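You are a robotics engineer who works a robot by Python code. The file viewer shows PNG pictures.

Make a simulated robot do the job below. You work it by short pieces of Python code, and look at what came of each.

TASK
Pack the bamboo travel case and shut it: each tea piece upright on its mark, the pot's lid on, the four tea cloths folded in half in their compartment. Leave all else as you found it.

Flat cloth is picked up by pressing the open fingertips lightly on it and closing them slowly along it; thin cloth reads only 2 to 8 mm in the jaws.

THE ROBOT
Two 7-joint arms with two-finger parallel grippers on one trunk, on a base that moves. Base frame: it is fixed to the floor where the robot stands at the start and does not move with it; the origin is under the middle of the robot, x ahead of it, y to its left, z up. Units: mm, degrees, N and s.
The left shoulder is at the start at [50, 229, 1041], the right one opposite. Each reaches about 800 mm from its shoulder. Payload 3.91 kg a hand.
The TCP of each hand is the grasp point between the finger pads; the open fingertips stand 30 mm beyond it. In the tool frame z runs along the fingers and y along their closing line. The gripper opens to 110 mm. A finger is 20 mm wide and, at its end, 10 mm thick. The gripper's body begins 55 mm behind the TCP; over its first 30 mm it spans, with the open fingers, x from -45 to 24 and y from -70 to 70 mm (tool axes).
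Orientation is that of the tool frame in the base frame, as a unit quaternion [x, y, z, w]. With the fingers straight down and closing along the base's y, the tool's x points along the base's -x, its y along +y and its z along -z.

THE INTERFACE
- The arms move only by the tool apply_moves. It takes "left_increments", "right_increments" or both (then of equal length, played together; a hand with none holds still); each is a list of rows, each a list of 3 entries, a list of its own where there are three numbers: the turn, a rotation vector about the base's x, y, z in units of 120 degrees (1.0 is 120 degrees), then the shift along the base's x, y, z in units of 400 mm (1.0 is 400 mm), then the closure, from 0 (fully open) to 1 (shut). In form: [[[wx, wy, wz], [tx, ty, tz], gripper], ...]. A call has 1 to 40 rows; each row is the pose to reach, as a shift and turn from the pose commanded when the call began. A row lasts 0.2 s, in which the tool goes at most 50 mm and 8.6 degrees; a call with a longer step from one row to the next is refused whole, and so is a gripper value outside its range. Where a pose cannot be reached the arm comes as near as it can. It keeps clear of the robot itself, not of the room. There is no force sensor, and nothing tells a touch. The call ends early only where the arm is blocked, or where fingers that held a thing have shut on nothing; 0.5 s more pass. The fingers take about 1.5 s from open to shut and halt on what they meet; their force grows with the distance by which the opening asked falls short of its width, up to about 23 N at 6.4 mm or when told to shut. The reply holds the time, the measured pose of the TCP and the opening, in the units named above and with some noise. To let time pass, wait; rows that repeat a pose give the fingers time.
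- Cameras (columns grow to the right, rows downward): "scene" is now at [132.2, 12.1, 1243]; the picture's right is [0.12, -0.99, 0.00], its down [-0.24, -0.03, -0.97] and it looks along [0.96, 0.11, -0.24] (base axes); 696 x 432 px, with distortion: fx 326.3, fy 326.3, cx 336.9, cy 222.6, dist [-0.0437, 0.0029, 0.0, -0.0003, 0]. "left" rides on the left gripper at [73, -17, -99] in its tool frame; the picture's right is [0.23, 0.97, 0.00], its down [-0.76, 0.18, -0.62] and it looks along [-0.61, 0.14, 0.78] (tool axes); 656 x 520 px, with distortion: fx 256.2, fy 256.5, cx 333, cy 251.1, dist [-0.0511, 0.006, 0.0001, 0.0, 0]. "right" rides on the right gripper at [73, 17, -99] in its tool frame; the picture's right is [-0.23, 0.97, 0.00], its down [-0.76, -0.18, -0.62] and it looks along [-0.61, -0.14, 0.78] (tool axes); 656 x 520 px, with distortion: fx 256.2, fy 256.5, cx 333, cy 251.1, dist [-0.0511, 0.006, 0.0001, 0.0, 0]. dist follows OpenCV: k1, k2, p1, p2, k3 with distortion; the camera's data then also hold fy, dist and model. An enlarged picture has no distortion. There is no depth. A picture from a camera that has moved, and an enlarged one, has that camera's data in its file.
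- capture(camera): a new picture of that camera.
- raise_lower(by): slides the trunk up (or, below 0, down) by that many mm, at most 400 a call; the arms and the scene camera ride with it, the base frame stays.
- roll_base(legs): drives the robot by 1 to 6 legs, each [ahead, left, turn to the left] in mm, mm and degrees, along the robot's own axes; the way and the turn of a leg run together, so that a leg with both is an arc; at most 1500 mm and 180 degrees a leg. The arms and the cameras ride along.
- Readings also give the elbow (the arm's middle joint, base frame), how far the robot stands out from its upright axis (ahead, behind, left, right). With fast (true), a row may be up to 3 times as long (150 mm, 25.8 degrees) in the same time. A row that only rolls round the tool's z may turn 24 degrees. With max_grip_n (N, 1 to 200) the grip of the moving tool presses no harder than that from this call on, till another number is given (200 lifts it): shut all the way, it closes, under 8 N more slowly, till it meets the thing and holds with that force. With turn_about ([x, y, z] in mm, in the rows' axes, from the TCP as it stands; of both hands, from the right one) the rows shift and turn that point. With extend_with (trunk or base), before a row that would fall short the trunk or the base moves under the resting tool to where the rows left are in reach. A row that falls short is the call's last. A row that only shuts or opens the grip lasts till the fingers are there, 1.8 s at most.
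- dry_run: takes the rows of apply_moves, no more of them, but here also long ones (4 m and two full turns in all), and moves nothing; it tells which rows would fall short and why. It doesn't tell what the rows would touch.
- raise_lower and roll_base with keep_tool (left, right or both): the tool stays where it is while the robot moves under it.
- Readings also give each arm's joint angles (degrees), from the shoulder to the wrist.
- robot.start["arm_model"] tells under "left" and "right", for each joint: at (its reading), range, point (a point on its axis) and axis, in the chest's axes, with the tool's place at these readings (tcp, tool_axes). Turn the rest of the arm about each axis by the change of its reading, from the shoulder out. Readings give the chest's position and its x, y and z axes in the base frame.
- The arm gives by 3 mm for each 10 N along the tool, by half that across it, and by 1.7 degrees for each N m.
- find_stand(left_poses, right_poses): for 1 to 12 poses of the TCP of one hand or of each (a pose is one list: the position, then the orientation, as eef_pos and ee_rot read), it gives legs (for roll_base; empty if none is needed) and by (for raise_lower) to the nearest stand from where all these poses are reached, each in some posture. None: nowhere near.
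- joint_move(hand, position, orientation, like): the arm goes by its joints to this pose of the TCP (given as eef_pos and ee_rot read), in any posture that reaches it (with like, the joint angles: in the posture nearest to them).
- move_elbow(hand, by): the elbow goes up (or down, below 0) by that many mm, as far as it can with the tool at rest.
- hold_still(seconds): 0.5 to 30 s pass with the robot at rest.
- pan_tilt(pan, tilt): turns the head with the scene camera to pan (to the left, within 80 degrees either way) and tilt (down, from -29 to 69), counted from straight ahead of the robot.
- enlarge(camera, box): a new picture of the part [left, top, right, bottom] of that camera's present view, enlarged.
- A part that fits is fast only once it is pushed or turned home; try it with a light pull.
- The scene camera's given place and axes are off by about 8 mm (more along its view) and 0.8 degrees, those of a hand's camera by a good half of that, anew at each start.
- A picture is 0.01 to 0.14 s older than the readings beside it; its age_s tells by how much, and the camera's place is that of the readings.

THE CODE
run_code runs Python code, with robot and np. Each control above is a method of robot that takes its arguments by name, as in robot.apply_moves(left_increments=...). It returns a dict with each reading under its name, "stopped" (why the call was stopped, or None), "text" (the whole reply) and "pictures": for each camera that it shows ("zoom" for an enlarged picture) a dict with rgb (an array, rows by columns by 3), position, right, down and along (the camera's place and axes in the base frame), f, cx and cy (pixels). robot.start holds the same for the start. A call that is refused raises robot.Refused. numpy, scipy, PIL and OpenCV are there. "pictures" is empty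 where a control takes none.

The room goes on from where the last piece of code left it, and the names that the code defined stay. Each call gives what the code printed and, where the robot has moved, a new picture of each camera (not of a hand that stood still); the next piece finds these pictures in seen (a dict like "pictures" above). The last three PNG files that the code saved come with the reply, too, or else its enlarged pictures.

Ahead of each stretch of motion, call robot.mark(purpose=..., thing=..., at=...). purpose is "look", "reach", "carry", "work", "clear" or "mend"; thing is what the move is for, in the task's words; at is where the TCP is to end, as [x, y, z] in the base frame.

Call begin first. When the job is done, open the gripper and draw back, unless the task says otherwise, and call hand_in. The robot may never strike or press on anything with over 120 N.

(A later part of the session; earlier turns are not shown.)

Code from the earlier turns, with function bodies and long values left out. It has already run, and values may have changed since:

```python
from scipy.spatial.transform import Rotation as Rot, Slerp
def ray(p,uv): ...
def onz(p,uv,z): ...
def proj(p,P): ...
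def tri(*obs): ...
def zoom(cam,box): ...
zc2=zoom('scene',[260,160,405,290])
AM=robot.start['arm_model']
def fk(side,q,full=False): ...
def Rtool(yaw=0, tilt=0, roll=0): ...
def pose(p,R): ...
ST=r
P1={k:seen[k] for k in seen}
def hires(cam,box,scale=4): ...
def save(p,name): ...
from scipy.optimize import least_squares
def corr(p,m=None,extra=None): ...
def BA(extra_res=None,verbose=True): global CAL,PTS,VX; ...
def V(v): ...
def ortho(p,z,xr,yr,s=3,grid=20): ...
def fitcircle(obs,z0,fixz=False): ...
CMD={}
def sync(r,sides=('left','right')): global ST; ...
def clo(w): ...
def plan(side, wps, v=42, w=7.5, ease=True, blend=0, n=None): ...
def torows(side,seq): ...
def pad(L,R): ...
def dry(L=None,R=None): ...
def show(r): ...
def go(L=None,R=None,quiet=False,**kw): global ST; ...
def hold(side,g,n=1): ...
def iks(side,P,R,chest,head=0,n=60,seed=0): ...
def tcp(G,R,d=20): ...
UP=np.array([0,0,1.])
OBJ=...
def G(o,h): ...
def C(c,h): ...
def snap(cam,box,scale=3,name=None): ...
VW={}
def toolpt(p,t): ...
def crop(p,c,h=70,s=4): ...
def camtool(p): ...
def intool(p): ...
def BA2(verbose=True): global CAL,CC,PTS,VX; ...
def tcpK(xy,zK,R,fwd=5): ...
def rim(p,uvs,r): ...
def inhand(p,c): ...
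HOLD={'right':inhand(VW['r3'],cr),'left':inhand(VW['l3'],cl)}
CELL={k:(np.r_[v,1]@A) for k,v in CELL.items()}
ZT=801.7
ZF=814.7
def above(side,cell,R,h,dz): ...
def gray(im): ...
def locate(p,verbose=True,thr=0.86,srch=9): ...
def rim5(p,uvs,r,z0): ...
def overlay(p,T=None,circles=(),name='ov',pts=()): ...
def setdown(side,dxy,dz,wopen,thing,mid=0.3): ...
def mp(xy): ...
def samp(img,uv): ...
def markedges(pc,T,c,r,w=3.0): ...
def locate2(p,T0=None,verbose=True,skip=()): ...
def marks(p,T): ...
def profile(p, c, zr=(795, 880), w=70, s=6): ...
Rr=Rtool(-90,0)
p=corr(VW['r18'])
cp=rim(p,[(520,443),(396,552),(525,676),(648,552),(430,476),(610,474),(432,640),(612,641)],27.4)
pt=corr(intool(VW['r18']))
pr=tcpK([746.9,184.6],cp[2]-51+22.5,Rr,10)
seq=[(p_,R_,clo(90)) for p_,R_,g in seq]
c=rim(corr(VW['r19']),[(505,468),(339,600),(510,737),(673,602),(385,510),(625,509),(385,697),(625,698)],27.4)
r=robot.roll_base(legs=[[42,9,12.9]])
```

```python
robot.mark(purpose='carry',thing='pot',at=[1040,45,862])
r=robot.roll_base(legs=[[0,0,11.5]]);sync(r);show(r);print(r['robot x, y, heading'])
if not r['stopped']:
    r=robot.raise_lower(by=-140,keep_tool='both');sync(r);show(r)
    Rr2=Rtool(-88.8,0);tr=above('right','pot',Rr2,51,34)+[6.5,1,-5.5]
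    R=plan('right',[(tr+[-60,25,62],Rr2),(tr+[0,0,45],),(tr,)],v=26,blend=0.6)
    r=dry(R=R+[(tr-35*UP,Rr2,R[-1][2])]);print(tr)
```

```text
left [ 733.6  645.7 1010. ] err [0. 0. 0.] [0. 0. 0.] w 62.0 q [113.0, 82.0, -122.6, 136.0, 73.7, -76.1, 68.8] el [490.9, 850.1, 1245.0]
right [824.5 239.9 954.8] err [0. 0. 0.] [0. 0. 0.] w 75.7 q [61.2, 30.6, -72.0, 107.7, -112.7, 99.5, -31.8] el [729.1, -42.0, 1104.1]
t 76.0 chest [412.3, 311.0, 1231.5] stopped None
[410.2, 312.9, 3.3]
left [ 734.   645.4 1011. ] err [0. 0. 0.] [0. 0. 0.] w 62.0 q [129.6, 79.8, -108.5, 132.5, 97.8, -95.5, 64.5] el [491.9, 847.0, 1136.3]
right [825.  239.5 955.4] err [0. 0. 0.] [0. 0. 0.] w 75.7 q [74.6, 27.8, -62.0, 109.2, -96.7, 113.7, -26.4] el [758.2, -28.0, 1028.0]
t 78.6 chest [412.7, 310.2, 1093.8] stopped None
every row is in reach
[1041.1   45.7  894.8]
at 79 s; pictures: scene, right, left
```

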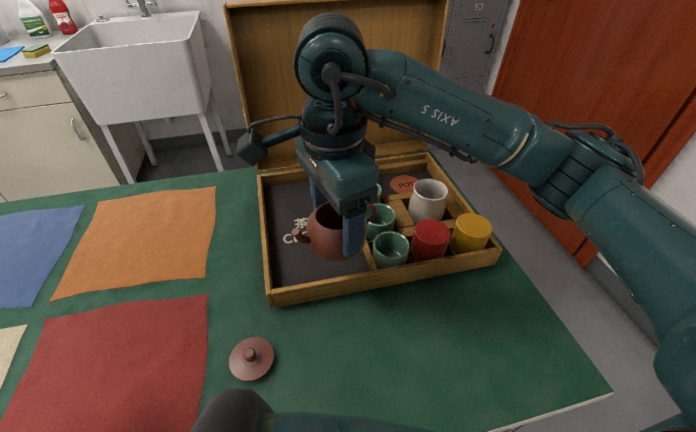

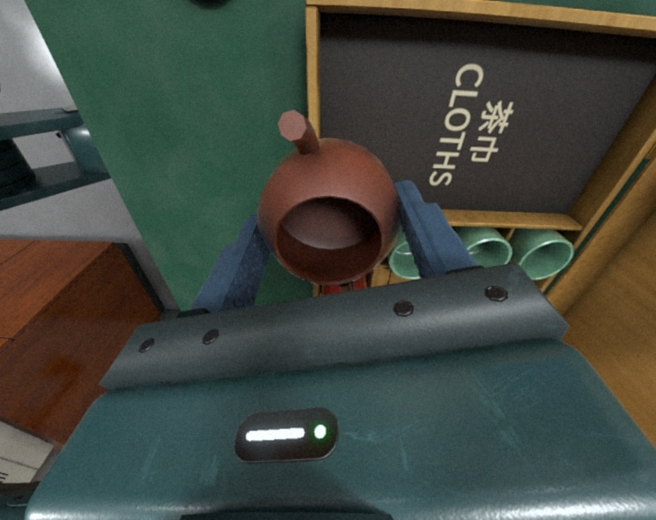

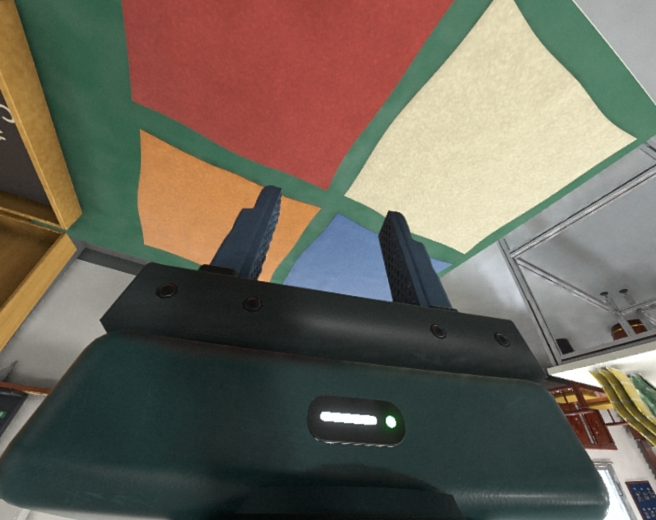

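```python
zc2['cam']='scene';Z2=corr(zc2,None,VX['s0']);S1v=dict(P1['scene']);S1v['cam']='scene';S1v=corr(S1v,None,VX['s1'])
tlc=tri((Z2,(144,69)),(S1v,(218,92)));trc=tri((Z2,(547,71)),(S1v,(408,70)));print(tlc,trc)
if min(tlc[0][0],trc[0][0])>1125:
    robot.mark(purpose='carry',thing='pot',at=[float(a) for a in tr-34*UP])
    r=go(R=R)
    a=snap('right',[100,0,560,320],3,'r20')
```

```text
(array([1132.4,  350.6, 1138.2]), [0.4, 0.4]) (array([1142.3,  -28.6, 1137.3]), [0.5, 0.5])
left [ 733.9  645.2 1010.2] err [-0.1 -0.2 -0.8] [0. 0. 0.] w 62.0 q [129.7, 79.8, -108.4, 132.5, 97.9, -95.6, 64.5] el [492.1, 847.0, 1134.9]
right [1041.3   45.2  893.4] err [ 0.2 -0.5 -1.4] [-0.3  0.2  0.1] w 75.7 q [85.6, 32.2, -81.8, 51.2, -96.8, 92.5, -69.4] el [756.0, -47.9, 1074.0]
t 81.9 chest [412.5, 310.3, 1092.3] stopped None
at 82 s; pictures: scene, right, r20.png
```

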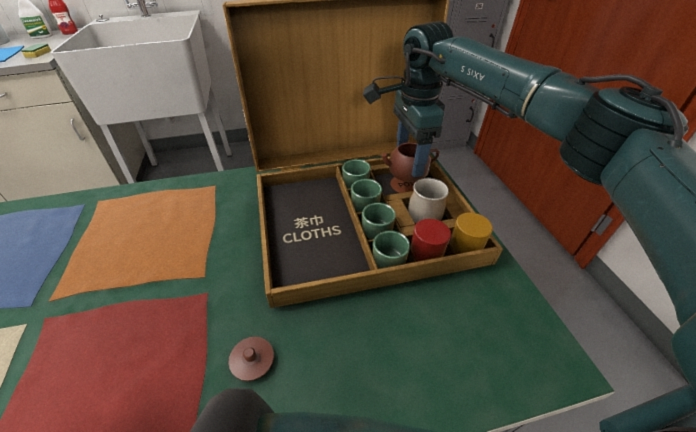

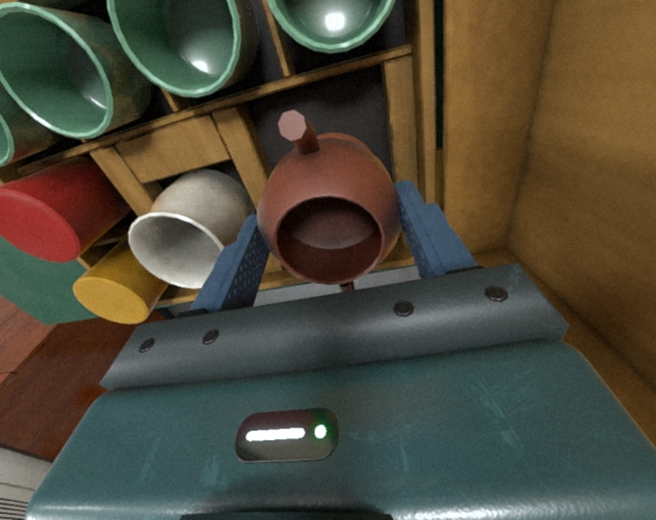

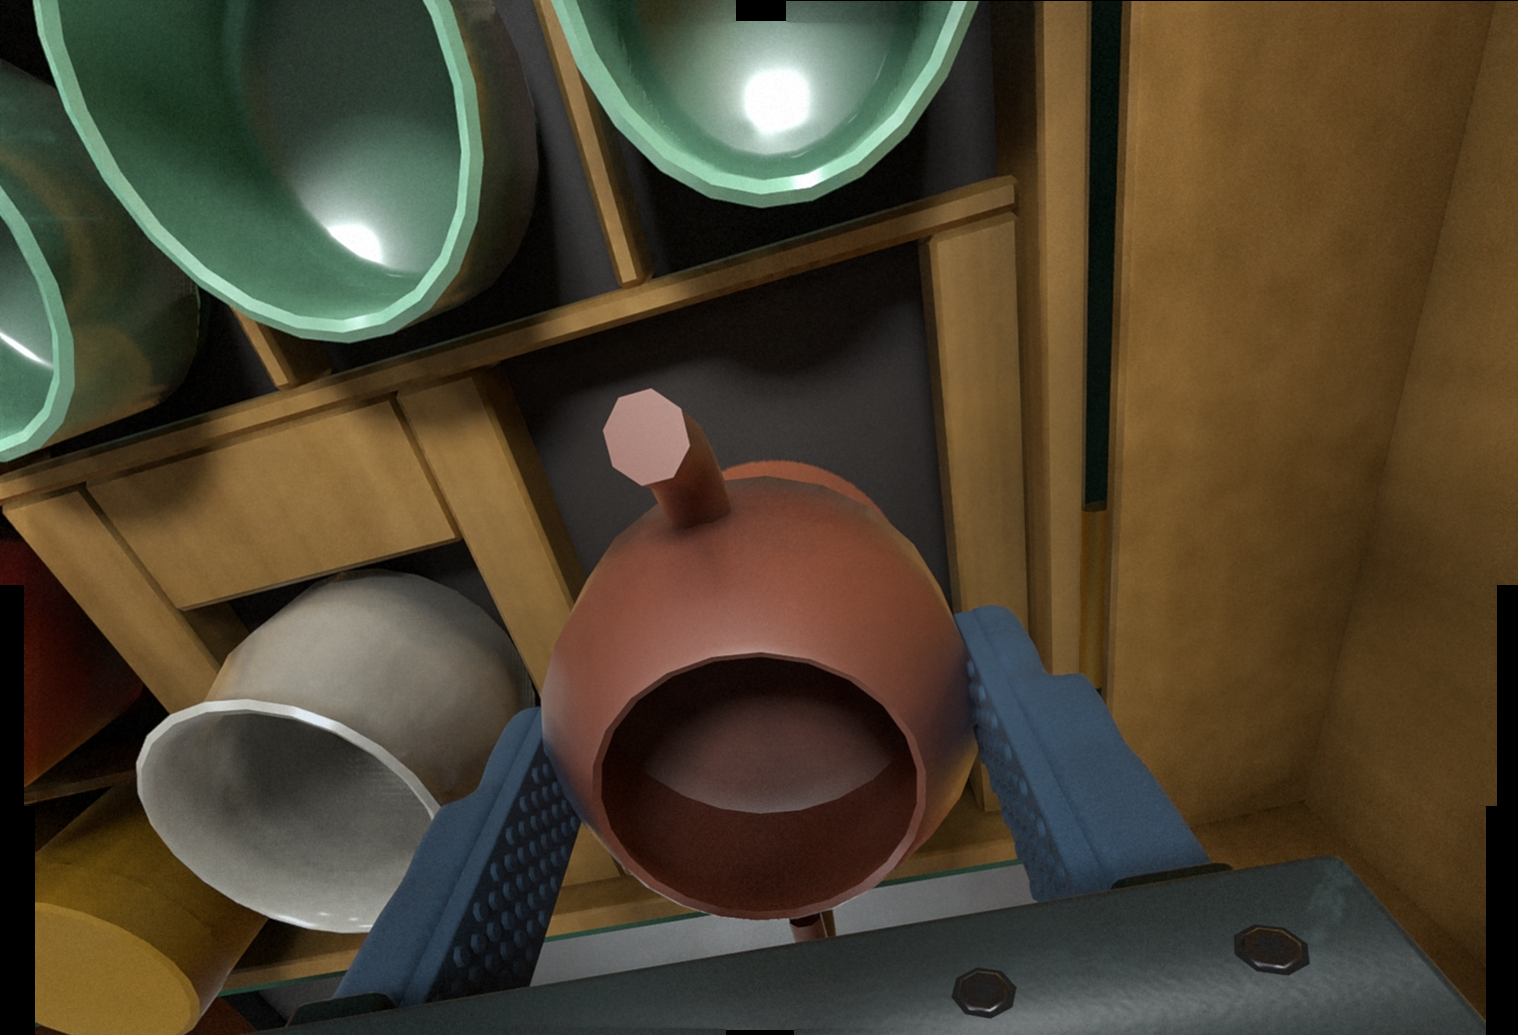

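```python
def pnp(p,pairs):
    pc=corr(p);X=np.array([a for a,b in pairs],float);U=np.array([b for a,b in pairs],float);o=pc['position']
    T=lambda x,P:Rot.from_rotvec(np.radians(x[3:])).apply(np.array(P,float)-o)+o+x[:3]
    s=least_squares(lambda x:np.r_[(proj(pc,T(x,X))-U).ravel()/3,x[:3]/8,x[3:]/0.4],np.zeros(6),loss='soft_l1')
    print('T',np.round(s.x,2).tolist(),'res',np.round(proj(pc,T(s.x,X))-U).tolist());return lambda P:T(s.x,P)
ZB=ZF+18.7
Tr=pnp(VW['r20'],[(np.r_[mp(a),ZB],b) for a,b in [((995.5,108.5),(474,378)),((1082.3,110.7),(930,239)),((1085,-21),(985,810)),((978,79),(458,541)),((905.7,78.5),(179,609)),((1098,111),(1015,212))]])
cell=Tr(np.r_[CELL['pot'],ZF]);print('cell',cell)
p=corr(VW['r20'])
print([onz(p,uv,cell[2]+18.7) for uv in [(474,378),(930,239),(985,810),(620,876)]])
c=rim(p,[(758,653),(593,780),(762,917),(926,782),(638,694),(878,693),(638,879),(878,880)],27.4)
print('spout',onz(p,(646,437),c[2]-3.5)-c,'cell-top',cell-c)
overlay(VW['r20'],circles=marks(VW['r20'],Tr)+[(c,27.4,(255,0,0)),(c-[0,0,42],38.5,(255,0,255))])
```

```text
T [8.84, -1.49, -8.49, 0.09, -0.2, 0.11] res [[2.0, -5.0], [-4.0, -1.0], [-7.0, 2.0], [4.0, 2.0], [-1.0, 2.0], [2.0, -0.0]]
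cell [1044.5   42.8  806. ]
[array([998.7, 107. , 824.7]), array([1086.6,  109.5,  824.7]), array([1090.2,  -21.1,  824.7]), array([982.6, -23. , 824.7])]
rim [1041.7   44.4  892. ] res 0.53
spout [-1.5 56.7 -3.5] cell-top [  2.9  -1.6 -86. ]
at 82 s; pictures: ov.png
```

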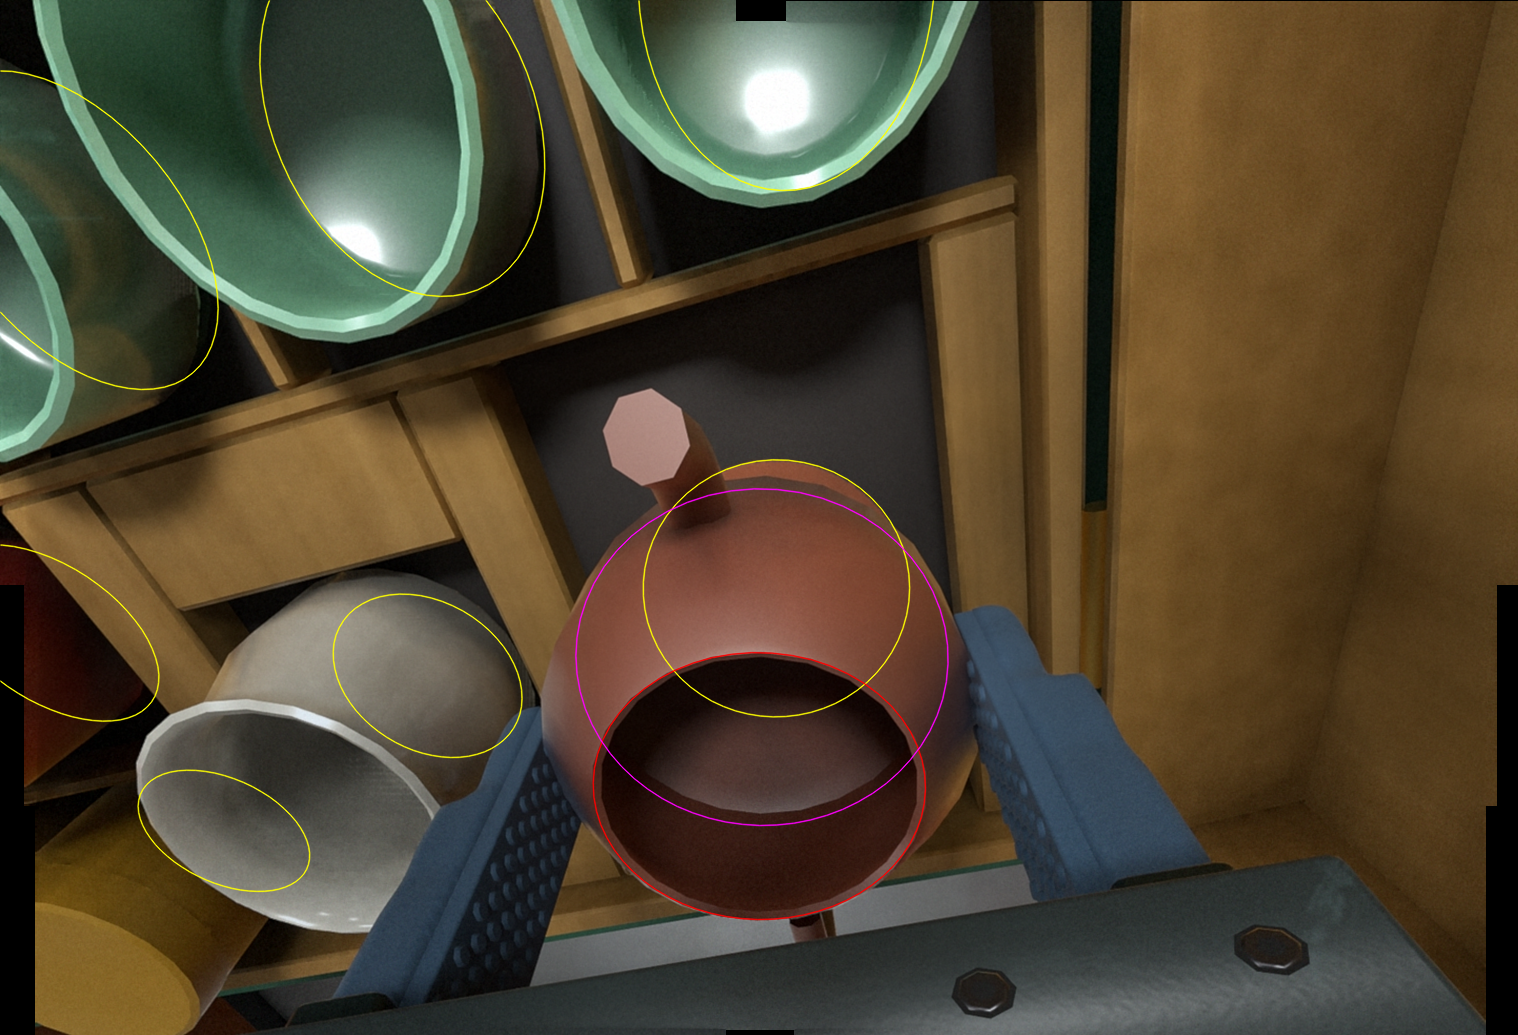

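```python
ok=setdown('right',(2.9,0.0),-34.5,86,'pot',0.25)
a=snap('right',[170,50,500,330],3,'r21')
```

```text
left [ 733.4  645.4 1010.4] err [-0.6  0.  -0.6] [ 0.  -0.1 -0. ] w 62.0 q [129.7, 79.8, -108.4, 132.5, 97.9, -95.6, 64.5] el [492.1, 847.0, 1134.9]
right [1044.1   45.   859.8] err [-0.1 -0.2  0.9] [-0.4  0.1  0.1] w 75.7 q [82.6, 31.1, -82.4, 48.9, -97.6, 88.8, -70.4] el [756.9, -42.0, 1058.9]
t 83.2 chest [412.1, 310.5, 1092.4] stopped None
left [ 733.6  645.4 1010.1] err [-0.4  0.  -0.9] [0. 0. 0.] w 62.0 q [129.7, 79.8, -108.4, 132.5, 97.9, -95.6, 64.5] el [492.0, 847.1, 1134.1]
right [1043.9   45.2  857.6] err [-0.3  0.  -1.3] [0.  0.  0.1] w 85.8 q [82.3, 31.3, -82.3, 49.2, -97.4, 88.4, -70.5] el [756.8, -43.0, 1057.9]
t 83.7 chest [412.3, 310.4, 1092.3] stopped None
at 84 s; pictures: scene, right, r21.png
```

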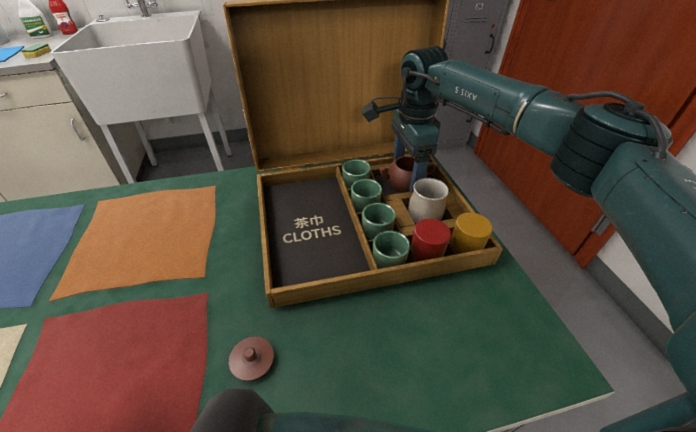

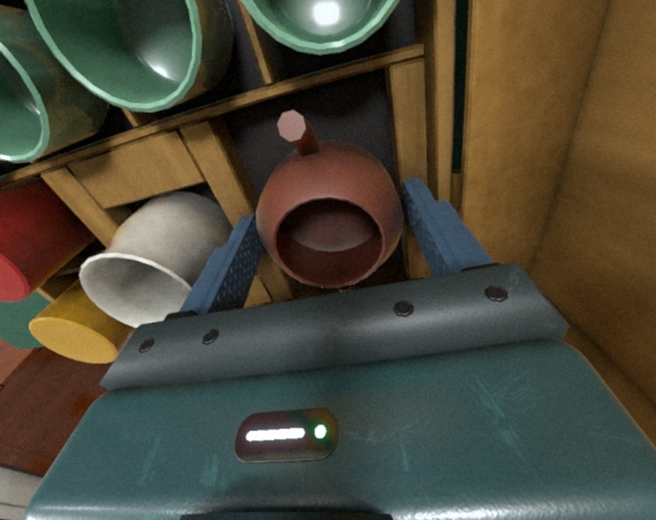

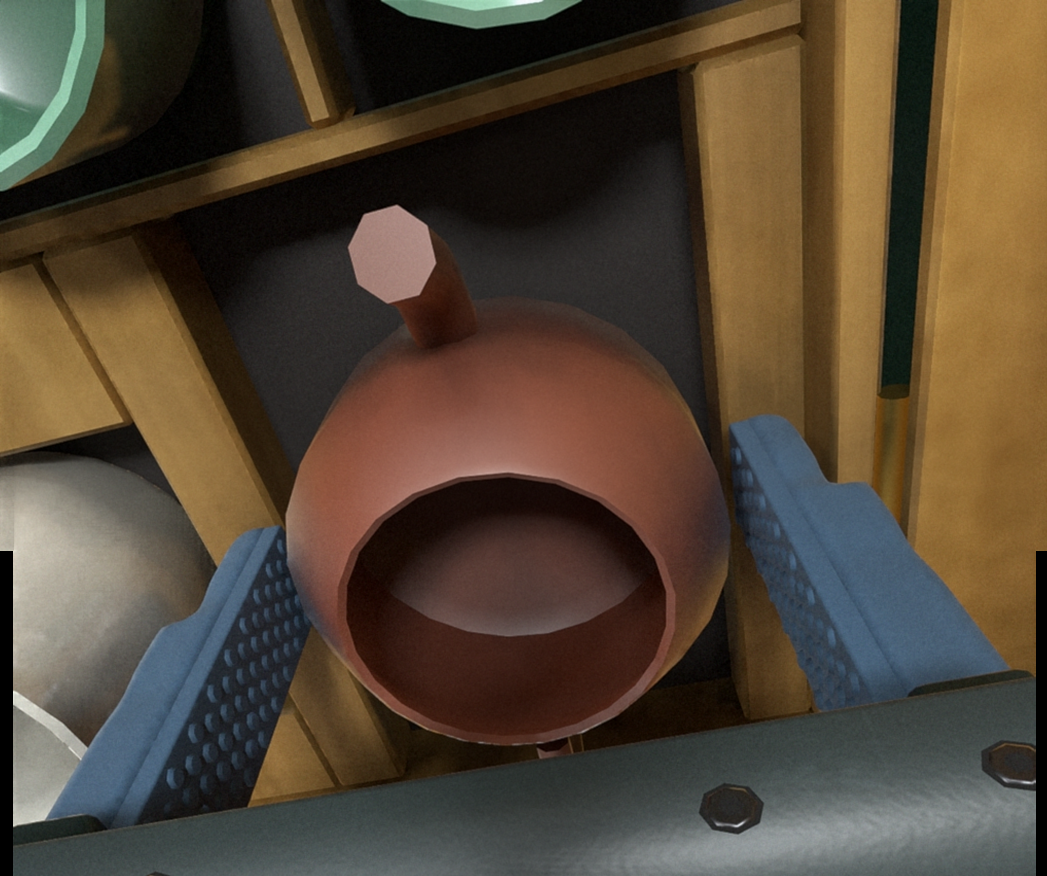

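```python
POT=rim(corr(VW['r21']),[(507,473),(338,605),(512,745),(677,607),(385,514),(628,514),(385,704),(628,705)],27.4)
Rr=Rtool(-60,0);pr=tcpK(np.array(OBJ['lid'])+[2,2],ZT-3+14,Rr,10)
p0=CMD['right'][0]
R=plan('right',[(p0+[0,0,45],),(p0+[-15,15,78],),(pr+[90,-100,85],Rr,clo(36)),(pr+32*UP,)],v=40,blend=0.6)
R=[(a_,b_,clo(86) if i<3 else g) for i,(a_,b_,g) in enumerate(R)]
r=dry(R=R+[(pr,Rr,R[-1][2])])
if 'every row' in r['text']:
    robot.mark(purpose='reach',thing="pot's lid",at=[float(a) for a in pr])
    r=go(R=R)
    a=snap('right',[230,100,430,290],4,'r22')
```

```text
rim [1044.7   44.6  859.4] res 0.16
every row is in reach
left [ 733.7  645.3 1010.2] err [-0.3 -0.1 -0.8] [0. 0. 0.] w 62.0 q [129.8, 79.7, -108.4, 132.4, 98.0, -95.7, 64.5] el [492.0, 847.1, 1134.1]
right [728.2 375.9 873.6] err [-0.8 -0.  -1.1] [-0.4 -0.2  0.3] w 37.4 q [81.4, 7.5, -87.7, 108.9, -97.7, 94.2, -15.9] el [783.0, 82.0, 1045.8]
t 87.1 chest [412.5, 310.5, 1091.7] stopped None
at 87 s; pictures: scene, right, r22.png
```

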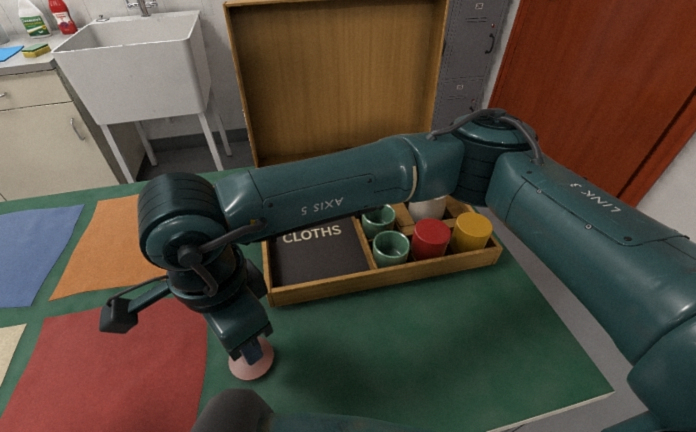

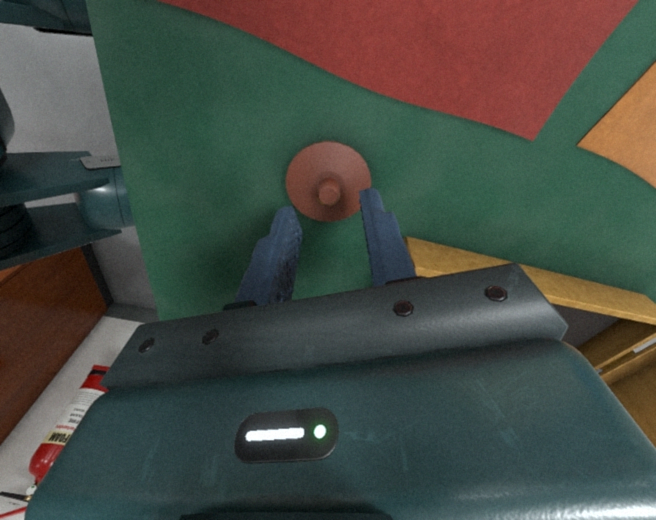

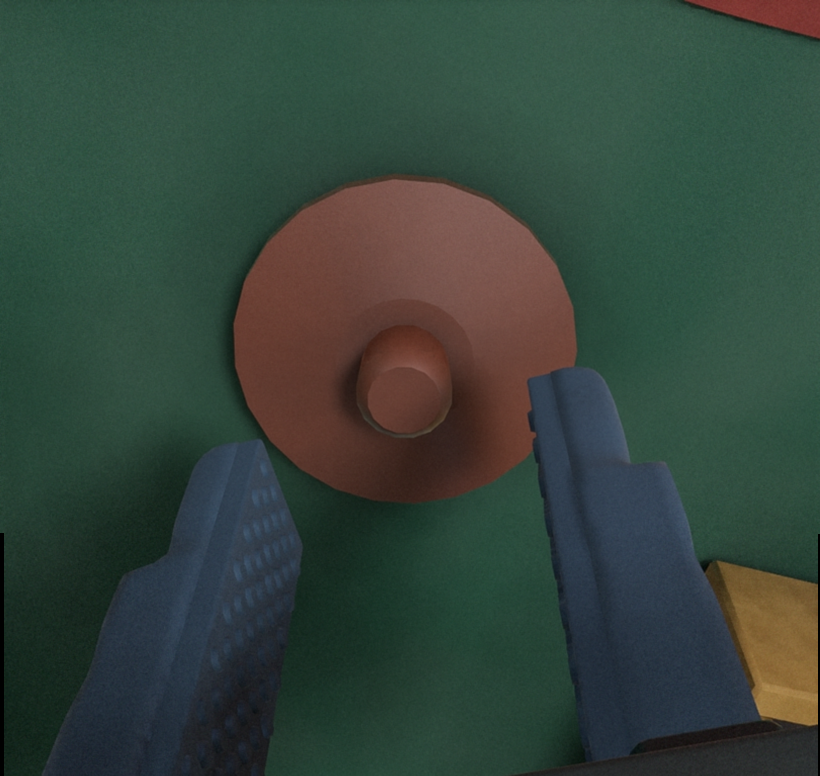

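```python
p=corr(VW['r22']);cl=rim(p,[(403,179),(234,338),(412,503),(577,340),(280,228),(525,224),(285,457),(530,458)],29.9)
def axisz(p,uv,xy):
    o,d=ray(p,uv);t=((np.array(xy)-o[:2])@d[:2])/(d[:2]@d[:2]);return o+d*t
print('knob top',axisz(p,(403,400),cl[:2]),'dome top',axisz(p,(405,362),cl[:2]))
for z in (808,810,812): print(z,fitcircle([(p,[(403,298),(474,360),(440,306),(365,310)])],z,True))
print('table', onz(p,(716,563),797.5), 'case corner', tri((p,(705,571)),(V('HR'),(1018,545))))
```

```text
rim [727.8 376.7 805.4] res 0.34
knob top [727.5 376.6 821.4] dome top [727.6 376.6 806.9]
808 (array([727.8, 376.8, 803.7,  11.7]), 0.1)
810 (array([727.6, 377.7, 846. ,  11.6]), 0.1)
812 (array([727.3, 378.6, 812. ,  11.4]), 0.1)
table [803.8 347.7 797.5] case corner (array([805.3, 350.9, 805.6]), [6.6, 6.6])
at 87 s; pictures: none, as the robot has not moved
```

```python
pr=tcpK(cl[:2],811.3,Rr,10)+[0.5,0,0.8]
robot.mark(purpose='reach',thing="pot's lid",at=[float(a) for a in pr])
r=go(R=plan('right',[(pr,None,clo(30))],v=12)+[(pr,Rr,1.0)])
w=r['right_gripper_width']
if 9<w<20:
    HOLD['right']=CMD['right'][1].inv().apply(cl-np.array(r['right_eef_pos']));print(HOLD['right'])
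    Rr2=Rtool(-88.8,0);tr=POT+[0,0,2.5+22]-Rr2.apply(HOLD['right'])
    R=plan('right',[(pr+[5,-5,60],),(pr+[70,-70,100],),(tr+[-40,40,35],Rr2),(tr+[0,0,15],),(tr,)],v=36,blend=0.6)
    r=dry(R=R)
    if 'every row' in r['text']:
        robot.mark(purpose='carry',thing="pot's lid",at=[float(a) for a in tr-22*UP])
        r=go(R=R)
        a=snap('right',[220,80,440,300],4,'r23')
```

```text
left [ 733.7  645.3 1010.2] err [-0.3 -0.1 -0.8] [0. 0. 0.] w 62.0 q [129.7, 79.7, -108.4, 132.4, 98.0, -95.7, 64.5] el [492.0, 847.1, 1134.1]
right [728.  376.2 841. ] err [-0.3 -0.5 -1.1] [-0.3 -0.1  0.4] w 14.4 q [78.6, 7.6, -91.1, 108.0, -101.5, 91.4, -16.6] el [779.8, 81.0, 1029.9]
t 89.1 chest [412.5, 310.5, 1091.7] stopped None
[ 0.5  0.1 35.6]
every row is in reach
left [ 733.8  645.3 1010.2] err [-0.2 -0.1 -0.8] [0. 0. 0.] w 62.0 q [129.8, 79.7, -108.4, 132.4, 98.0, -95.7, 64.5] el [492.0, 847.1, 1134.1]
right [1044.4   44.2  918.7] err [-0.2  0.1 -0.8] [-0.3 -0.   0.3] w 14.4 q [87.9, 31.5, -80.7, 49.7, -97.1, 95.2, -70.4] el [758.0, -44.1, 1085.0]
t 92.9 chest [412.5, 310.5, 1091.7] stopped None
at 93 s; pictures: scene, right, r23.png
```

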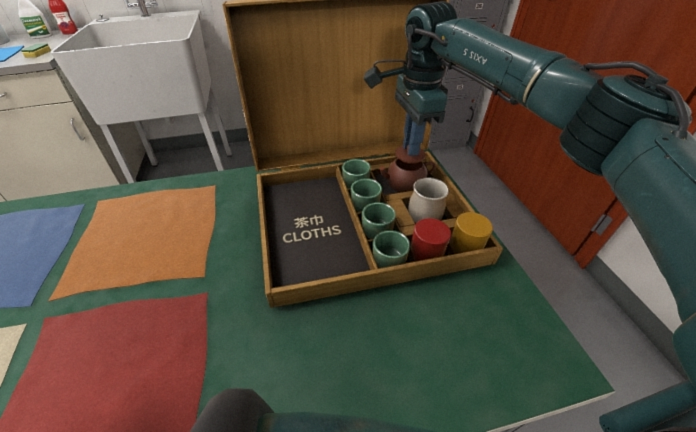

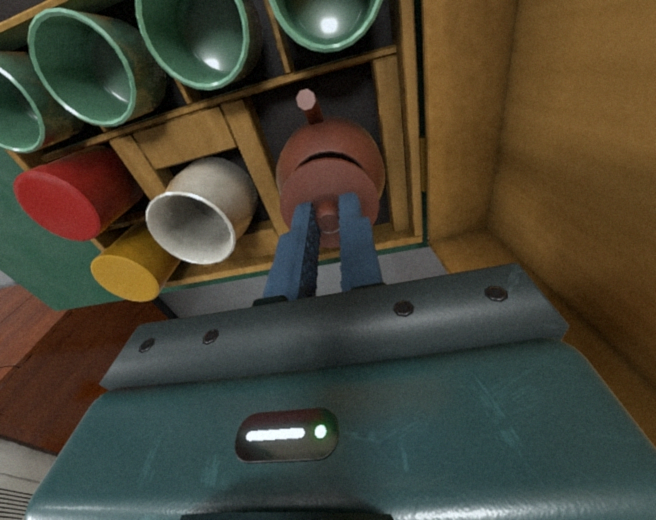

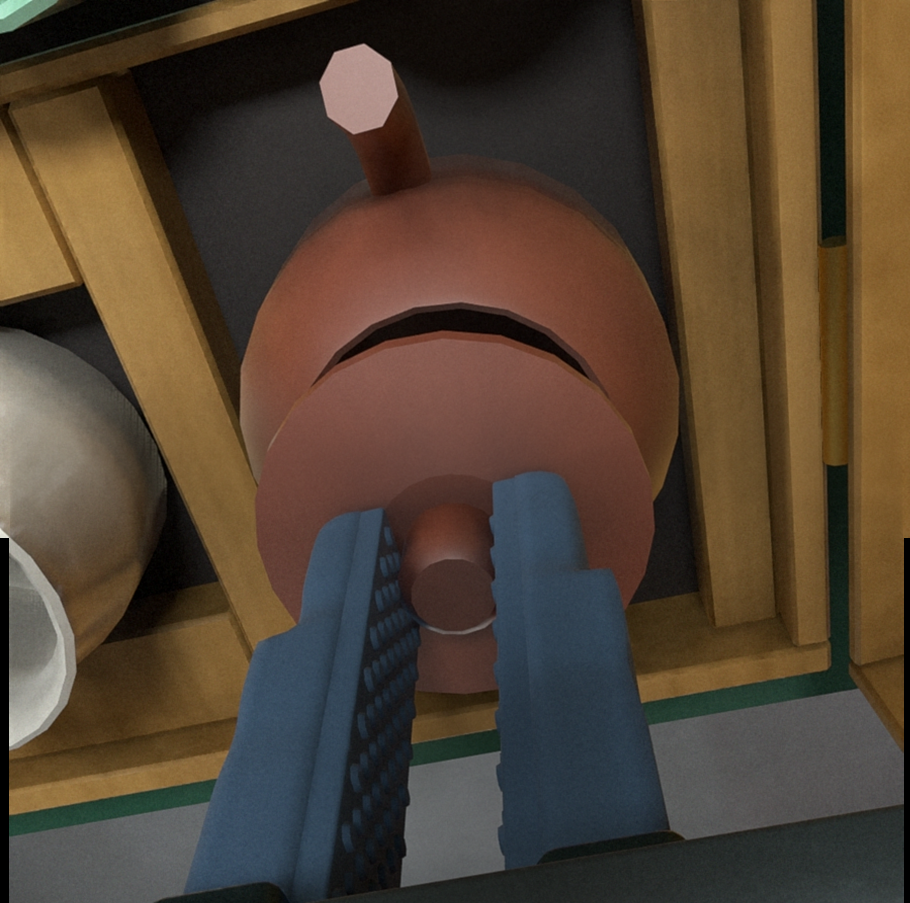

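```python
p=corr(VW['r23'])
c,n=rim5(p,[(452,338),(256,515),(460,693),(655,515),(305,398),(603,397),(295,615),(628,607)],29.9,883)
print(fitcircle([(p,[(458,302),(400,312),(340,350),(315,382),(520,312),(570,345),(603,388)])],859.4,True))
print('spout',onz(p,(358,89),855.9),onz(corr(VW['r21']),(393,254),855.9),POT)
```

```text
rim5 [1045.1   44.3  881.7] lean deg [-1.2  0.2] res 0.19
(array([1045.6,   45.2,  849.4,   26.8]), 0.2)
spout [1044.   101.   855.9] [1043.3  101.1  855.9] [1044.7   44.6  859.4]
at 93 s; pictures: none, as the robot has not moved
```

```python
p0=np.array(ST['right_eef_pos']);t=p0+[0.3,0.3,-22.0]
robot.mark(purpose='carry',thing="pot's lid",at=[float(a) for a in t])
r=go(R=plan('right',[(t,)],v=6))
a=snap('right',[220,80,440,300],4,'r24')
b=hires('scene',[370,130,450,200],6);save(b,'s24')
```

```text
left [ 733.6  645.4 1010.3] err [-0.4  0.  -0.7] [0. 0. 0.] w 62.0 q [129.8, 79.7, -108.4, 132.4, 98.0, -95.7, 64.5] el [492.0, 847.1, 1134.1]
right [1044.7   44.5  896.9] err [0.  0.  0.2] [-0.2 -0.1  0.3] w 14.4 q [85.8, 31.5, -81.0, 49.9, -97.5, 92.9, -70.3] el [758.0, -44.1, 1073.9]
t 94.3 chest [412.3, 310.6, 1091.7] stopped None
at 94 s; pictures: scene, right, r24.png, s24.png
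```

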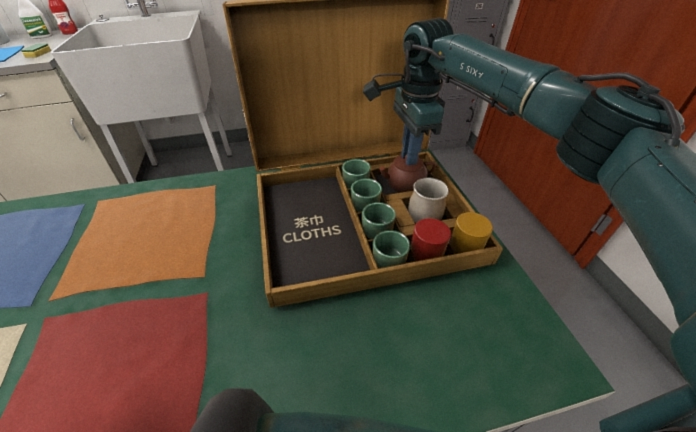

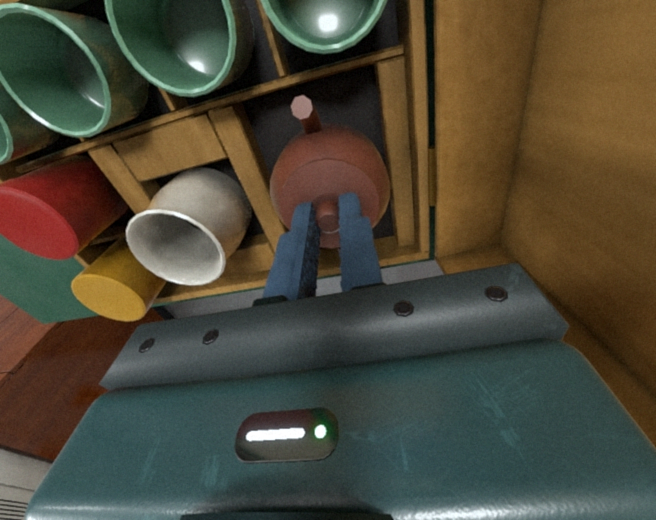

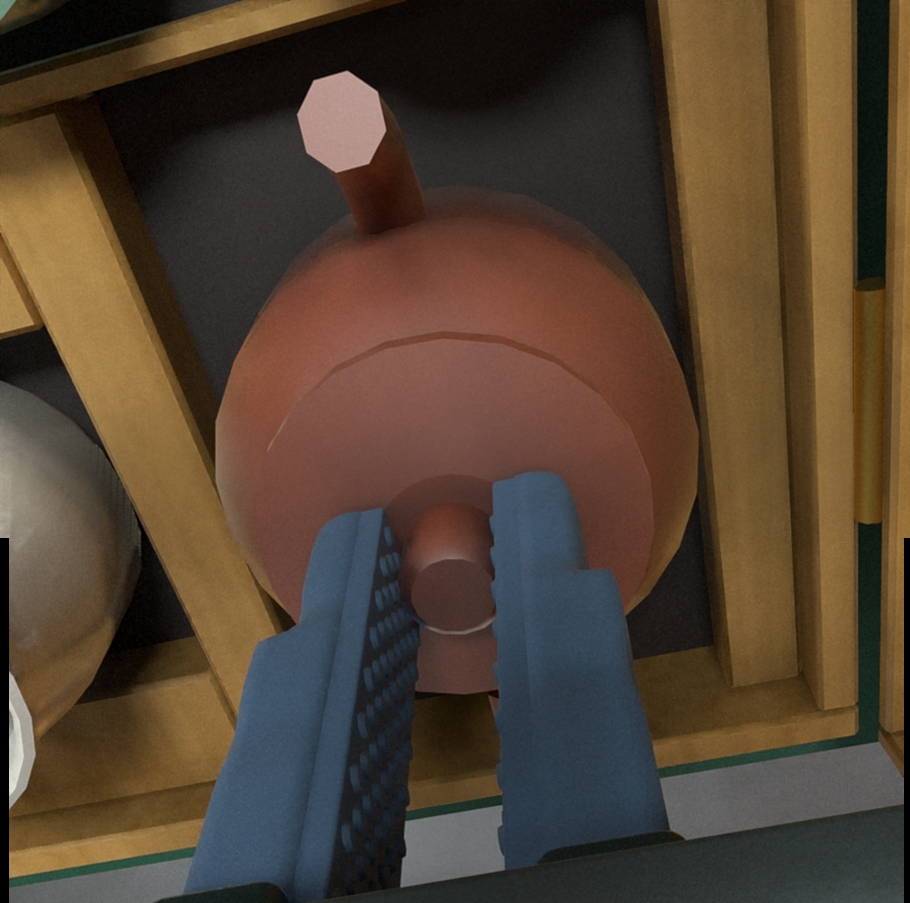

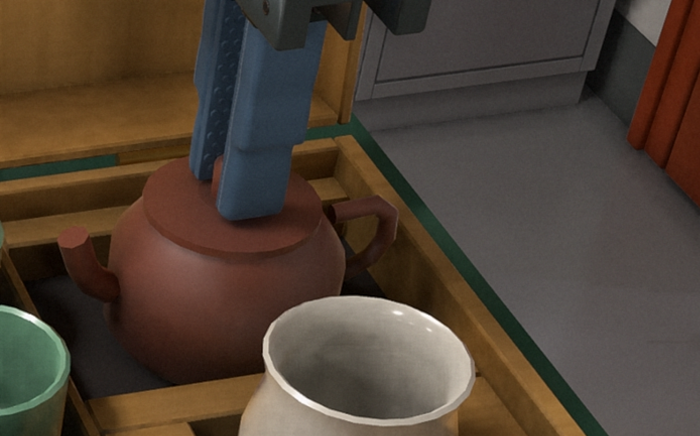

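```python
HL1=dict(P1['left']);HL1['cam']='left';HL1=corr(HL1,None,VX['l1'])
save(ortho(HL1,ZT+1,(570,1170),(400,1000),1.6,50),'cl')
def Rc(th,tilt,roll=0):
    ax=np.array([np.cos(np.radians(th)),np.sin(np.radians(th)),0])
    return Rot.from_rotvec(-np.radians(roll)*ax)*Rtool(th-180,-tilt)
def two(M,th,tilt,roll=0,half=95):
    ax=np.array([np.cos(np.radians(th)),np.sin(np.radians(th)),0]);R=Rc(th,tilt,roll);k=R.apply([-10,0,30])
    return np.array(M,float)+half*ax-k,np.array(M,float)-half*ax-k,R
def best(side,P,R,ch,hd):
    o=[a for a in iks(side,P,R,np.array(ch,float),hd,n=24) if (a[1][5]<0)==(side=='left') and a[1][2]<-40]
    return (round(o[0][0]),np.round(o[0][1]).tolist()) if o else None
for nm,M,th,ro,ch,hd in [('red',(727,563,800),90,0,(440,305,1092),0),('bay hi',(951,200,930),0,0,(440,305,1092),0),('bay lo',(951,298,820),0,25,(440,305,1092),0),('orange',(1008,562,800),90,0,(440,430,1092),0),('cream',(722,823,800),90,0,(440,600,1092),0),('blue',(1000,823,800),90,0,(440,600,1092),0),('blue hi',(1000,823,940),90,0,(440,600,1092),0)]:
    l,r_,R=two(M,th,20,ro);print(nm,'L',best('left',l,R,ch,hd),'R',best('right',r_,R,ch,hd))
```

```text
red L (6, [43.0, 78.0, -60.0, 138.0, 61.0, -102.0, -33.0]) R (20, [62.0, -3.0, -83.0, 103.0, -120.0, 84.0, 10.0])
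bay hi L None R (9, [143.0, 19.0, -138.0, 123.0, -77.0, 46.0, 84.0])
bay lo L (38, [65.0, 15.0, -64.0, 72.0, 62.0, -67.0, -127.0]) R None
orange L None R (27, [71.0, 4.0, -69.0, 54.0, -103.0, 80.0, -45.0])
cream L (2, [33.0, 68.0, -49.0, 140.0, 58.0, -113.0, -29.0]) R (26, [59.0, 3.0, -81.0, 110.0, -121.0, 87.0, 10.0])
blue L None R (10, [75.0, -13.0, -72.0, 36.0, -102.0, 76.0, -46.0])
blue hi L None R (12, [95.0, -11.0, -87.0, 38.0, -76.0, 80.0, -41.0])
at 94 s; pictures: cl.png
```

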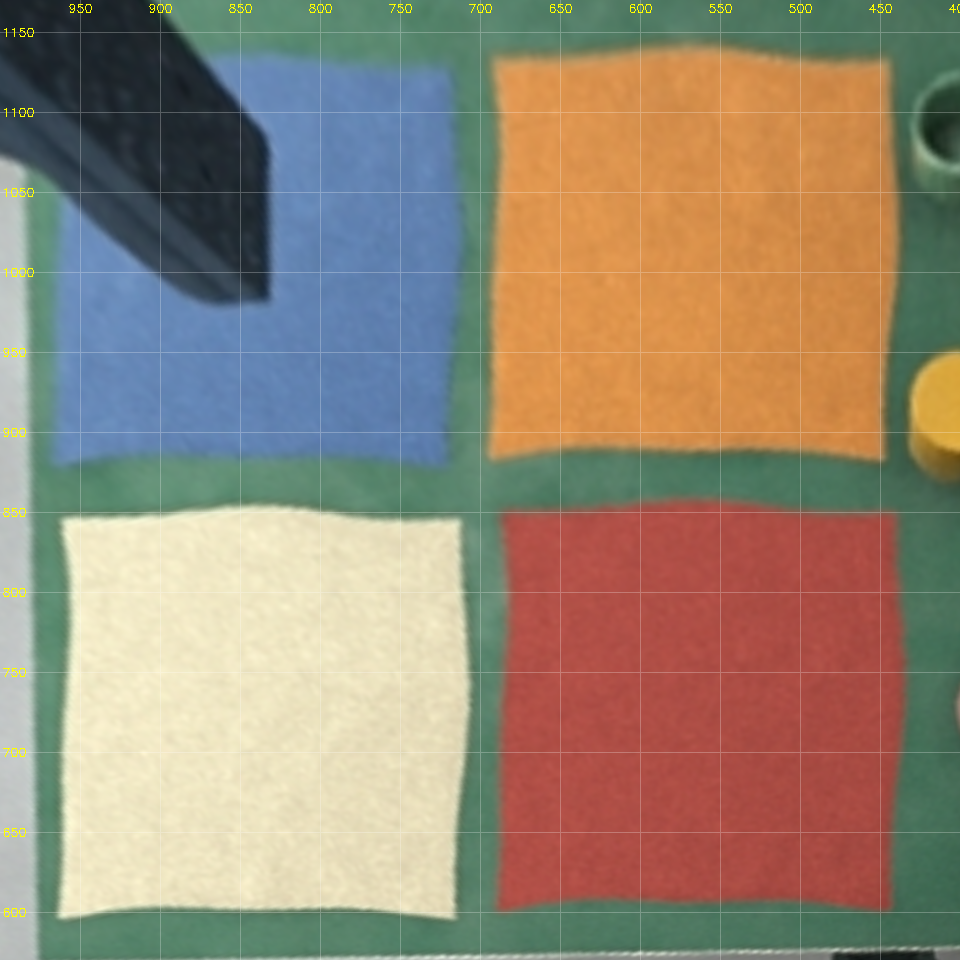

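```python
def ikq3(side,P,R,chest,head,q3,q0):
    Rc_=Rot.from_euler('z',head,degrees=True);Pl=Rc_.inv().apply(np.array(P,float)-chest);Rl_=(Rc_.inv()*R).as_matrix();q=np.array(q0,float);q[2]=q3;ix=[0,1,3,4,5,6]
    for it in range(40):
        p,Rt,pts,axs=fk(side,q,True);e=np.concatenate([(Pl-p)/300,Rot.from_matrix(Rl_@Rt.T).as_rotvec()])
        if np.linalg.norm(e)<1e-3: q[6]=(q[6]+180)%360-180;return q,Rc_.apply(pts[3])+chest
        J=np.concatenate([np.cross(axs,p-pts).T/300,axs.T])[:,ix];dq=J.T@np.linalg.solve(J@J.T+3e-4*np.eye(6),e);dq*=min(1,0.4/np.abs(dq).max());q[ix]+=np.degrees(dq)
    return None,None
def best(side,P,R,ch,hd,full=False):
    lim=np.array(AM[side]['range']);out=[];ch=np.array(ch,float)
    for q3 in (-50,-70,-90,-110,-130):
        q0=[80,20,q3,80,80,-75,-80] if side=='left' else [75,15,q3,80,-100,80,0]
        q,el=ikq3(side,P,R,ch,hd,q3,q0)
        if q is not None and (q[5]<0)==(side=='left') and q[3]>0:
            m=np.minimum(q-lim[:,0],lim[:,1]-q);m[3]=min(q[3]-15,144-q[3]);out.append((round(m.min()),np.round(q).astype(int).tolist(),np.round(el).astype(int).tolist()))
    return max(out) if out else None
for tilt in (15,20):
  print('tilt',tilt)
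  for nm,M,th,ro,ch,hd in [('red',(726,565,800),90,0,(440,305,1092),0),('red hi',(726,565,940),90,0,(440,305,1092),0),('bay hi',(951,210,930),0,0,(440,305,1092),0),('bay hi15',(951,210,930),0,15,(440,305,1092),0),('bay lo',(951,298,820),0,25,(440,305,1092),0),('orange',(1008,569,800),90,0,(440,430,1092),0),('cream',(721,838,800),90,0,(420,600,1092),0),('blue',(1004,843,800),90,0,(440,615,1092),0),('blue hi',(980,843,940),90,0,(440,615,1092),0)]:
    l,r_,R=two(M,th,tilt,ro);print(nm,'L',best('left',l,R,ch,hd),'R',best('right',r_,R,ch,hd))
```

```text
tilt 15
red L (7, [110, 82, -130, 137, 68, -87, -33], [547, 839, 1099]) R (17, [72, -6, -90, 99, -111, 80, 14], [781, 128, 997])
red hi L (6, [143, 83, -130, 138, 94, -107, -39], [531, 840, 1126]) R (17, [105, -6, -90, 100, -80, 72, 16], [786, 128, 1171])
bay hi L (2, [96, -21, -90, 23, 84, -84, -135], [771, 405, 1121]) R (26, [118, 32, -110, 118, -86, 73, 83], [734, -73, 1212])
bay hi15 L (18, [95, -5, -90, 46, 91, -72, -126], [796, 487, 1120]) R (29, [117, 21, -110, 112, -86, 86, 84], [756, -19, 1221])
bay lo L (39, [81, 16, -90, 66, 88, -56, -129], [790, 603, 1047]) R (20, [96, -2, -110, 92, -99, 95, 91], [798, 106, 1117])
orange L (32, [93, 28, -110, 69, 88, -83, -48], [773, 786, 1098]) R (24, [82, 1, -90, 50, -86, 73, -43], [797, 214, 1046])
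cream L (9, [110, 75, -130, 135, 71, -85, -28], [566, 1124, 1113]) R (22, [73, -1, -90, 101, -110, 79, 12], [766, 399, 1001])
blue L (33, [93, 38, -110, 70, 85, -82, -57], [746, 1021, 1097]) R (2, [81, -21, -90, 20, -84, 74, -50], [769, 517, 1050])
blue hi L (20, [110, 43, -110, 79, 93, -95, -57], [719, 1040, 1167]) R (11, [97, -12, -90, 41, -75, 82, -37], [786, 472, 1130])
tilt 20
red L (6, [108, 78, -130, 138, 66, -90, -28], [571, 834, 1105]) R (21, [71, -2, -90, 103, -114, 76, 15], [782, 109, 991])
red hi L (5, [142, 79, -130, 139, 93, -107, -35], [546, 835, 1142]) R (20, [104, -3, -90, 104, -83, 67, 17], [790, 111, 1166])
bay hi L (8, [96, -15, -90, 38, 78, -81, -126], [784, 437, 1121]) R (22, [118, 33, -110, 122, -93, 73, 88], [733, -76, 1213])
bay hi15 L (21, [95, -2, -90, 54, 85, -70, -119], [798, 503, 1118]) R (28, [117, 22, -110, 116, -91, 86, 88], [755, -21, 1222])
bay lo L (42, [81, 19, -90, 72, 80, -53, -121], [786, 614, 1043]) R (19, [95, -2, -110, 96, -104, 96, 94], [799, 105, 1115])
orange L (28, [92, 25, -110, 68, 84, -87, -46], [779, 774, 1095]) R (27, [81, 4, -90, 53, -83, 69, -44], [797, 197, 1044])
cream L (8, [108, 70, -130, 136, 70, -88, -23], [589, 1115, 1118]) R (25, [72, 2, -90, 105, -112, 74, 13], [765, 380, 996])
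blue L (31, [92, 36, -110, 71, 81, -84, -54], [752, 1012, 1095]) R (9, [81, -14, -90, 31, -82, 70, -48], [782, 483, 1046])
blue hi L (18, [109, 41, -110, 80, 89, -97, -55], [726, 1032, 1167]) R (15, [97, -8, -90, 47, -73, 78, -36], [792, 448, 1128])
at 94 s; pictures: none, as the robot has not moved
```

```python
robot.mark(purpose='clear',thing="pot's lid",at=[float(a) for a in CMD['right'][0]])
r=go(R=hold('right',clo(34)),quiet=True)
TILT=20
l,r_,R=two((726,565,800+70),90,TILT)
p0=CMD['right'][0]
Rs=plan('right',[(p0+[0,0,35],),(p0+[-50,50,75],),(r_+[60,-70,50],R,clo(50)),(r_,)],v=42,blend=0.7)
Ls=plan('left',[(l+[10,10,50],Rc(115,TILT)),(l,R,clo(50))],v=40,w=7.5,blend=0.7)
print(len(Ls),len(Rs))
r=dry(Ls,Rs)
if 'every row' in r['text']:
    robot.mark(purpose='reach',thing='red tea cloth',at=[float(a) for a in r_-70*UP])
    r=go(Ls,Rs)
```

```text
17 16
every row is in reach
left [725.8 658.7 900.3] err [-0.2 -0.4 -1.3] [0.  0.3 0.3] w 49.9 q [112.5, 69.3, -118.0, 132.4, 80.9, -97.0, -31.8] el [552.0, 832.1, 1132.0]
right [725.4 469.2 901.4] err [-0.6  0.1 -0.2] [-0.2 -0.1  0.2] w 50.3 q [79.8, 1.9, -83.5, 104.3, -103.5, 79.2, 14.5] el [781.2, 112.1, 1039.0]
t 98.9 chest [412.5, 310.4, 1092.3] stopped None
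at 99 s; pictures: scene, right, left
```

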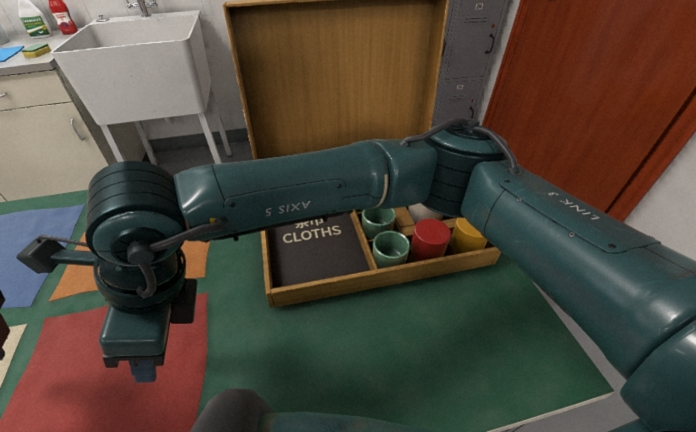

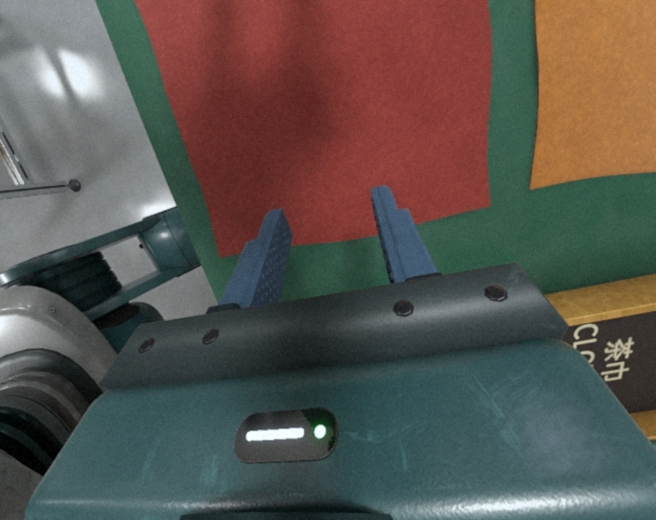

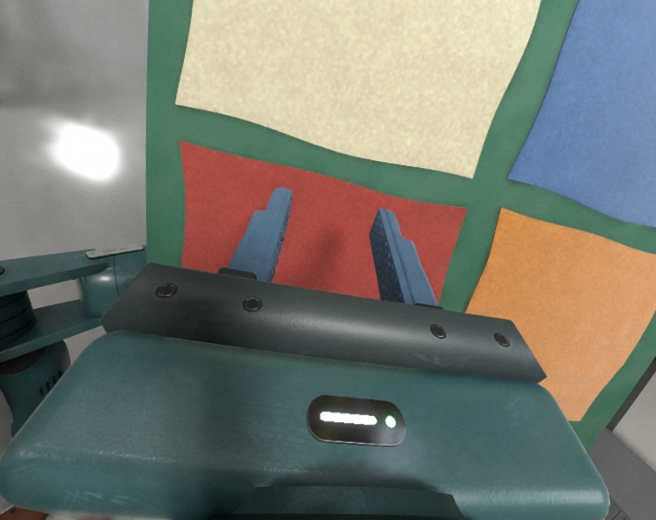

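```python
r=robot.roll_base(legs=[[28,-4,-3]],keep_tool='both');sync(r);show(r);print(r['robot x, y, heading'])
a=snap('right',[170,130,570,290],3,'r25');b=snap('left',[140,70,540,250],3,'l25')
```

```text
left [726.2 658.8 900.6] err [0. 0. 0.] [0. 0. 0.] w 49.9 q [113.4, 80.2, -118.0, 140.4, 78.5, -101.1, -31.2] el [555.9, 839.1, 1111.0]
right [725.7 468.7 900.4] err [0. 0. 0.] [0. 0. 0.] w 50.3 q [79.7, -2.7, -84.6, 105.5, -104.5, 79.4, 17.5] el [796.0, 114.9, 1039.1]
t 100.3 chest [440.5, 306.9, 1092.3] stopped None
[443.9, 304.1, 0.4]
at 100 s; pictures: scene, r25.png, l25.png
```

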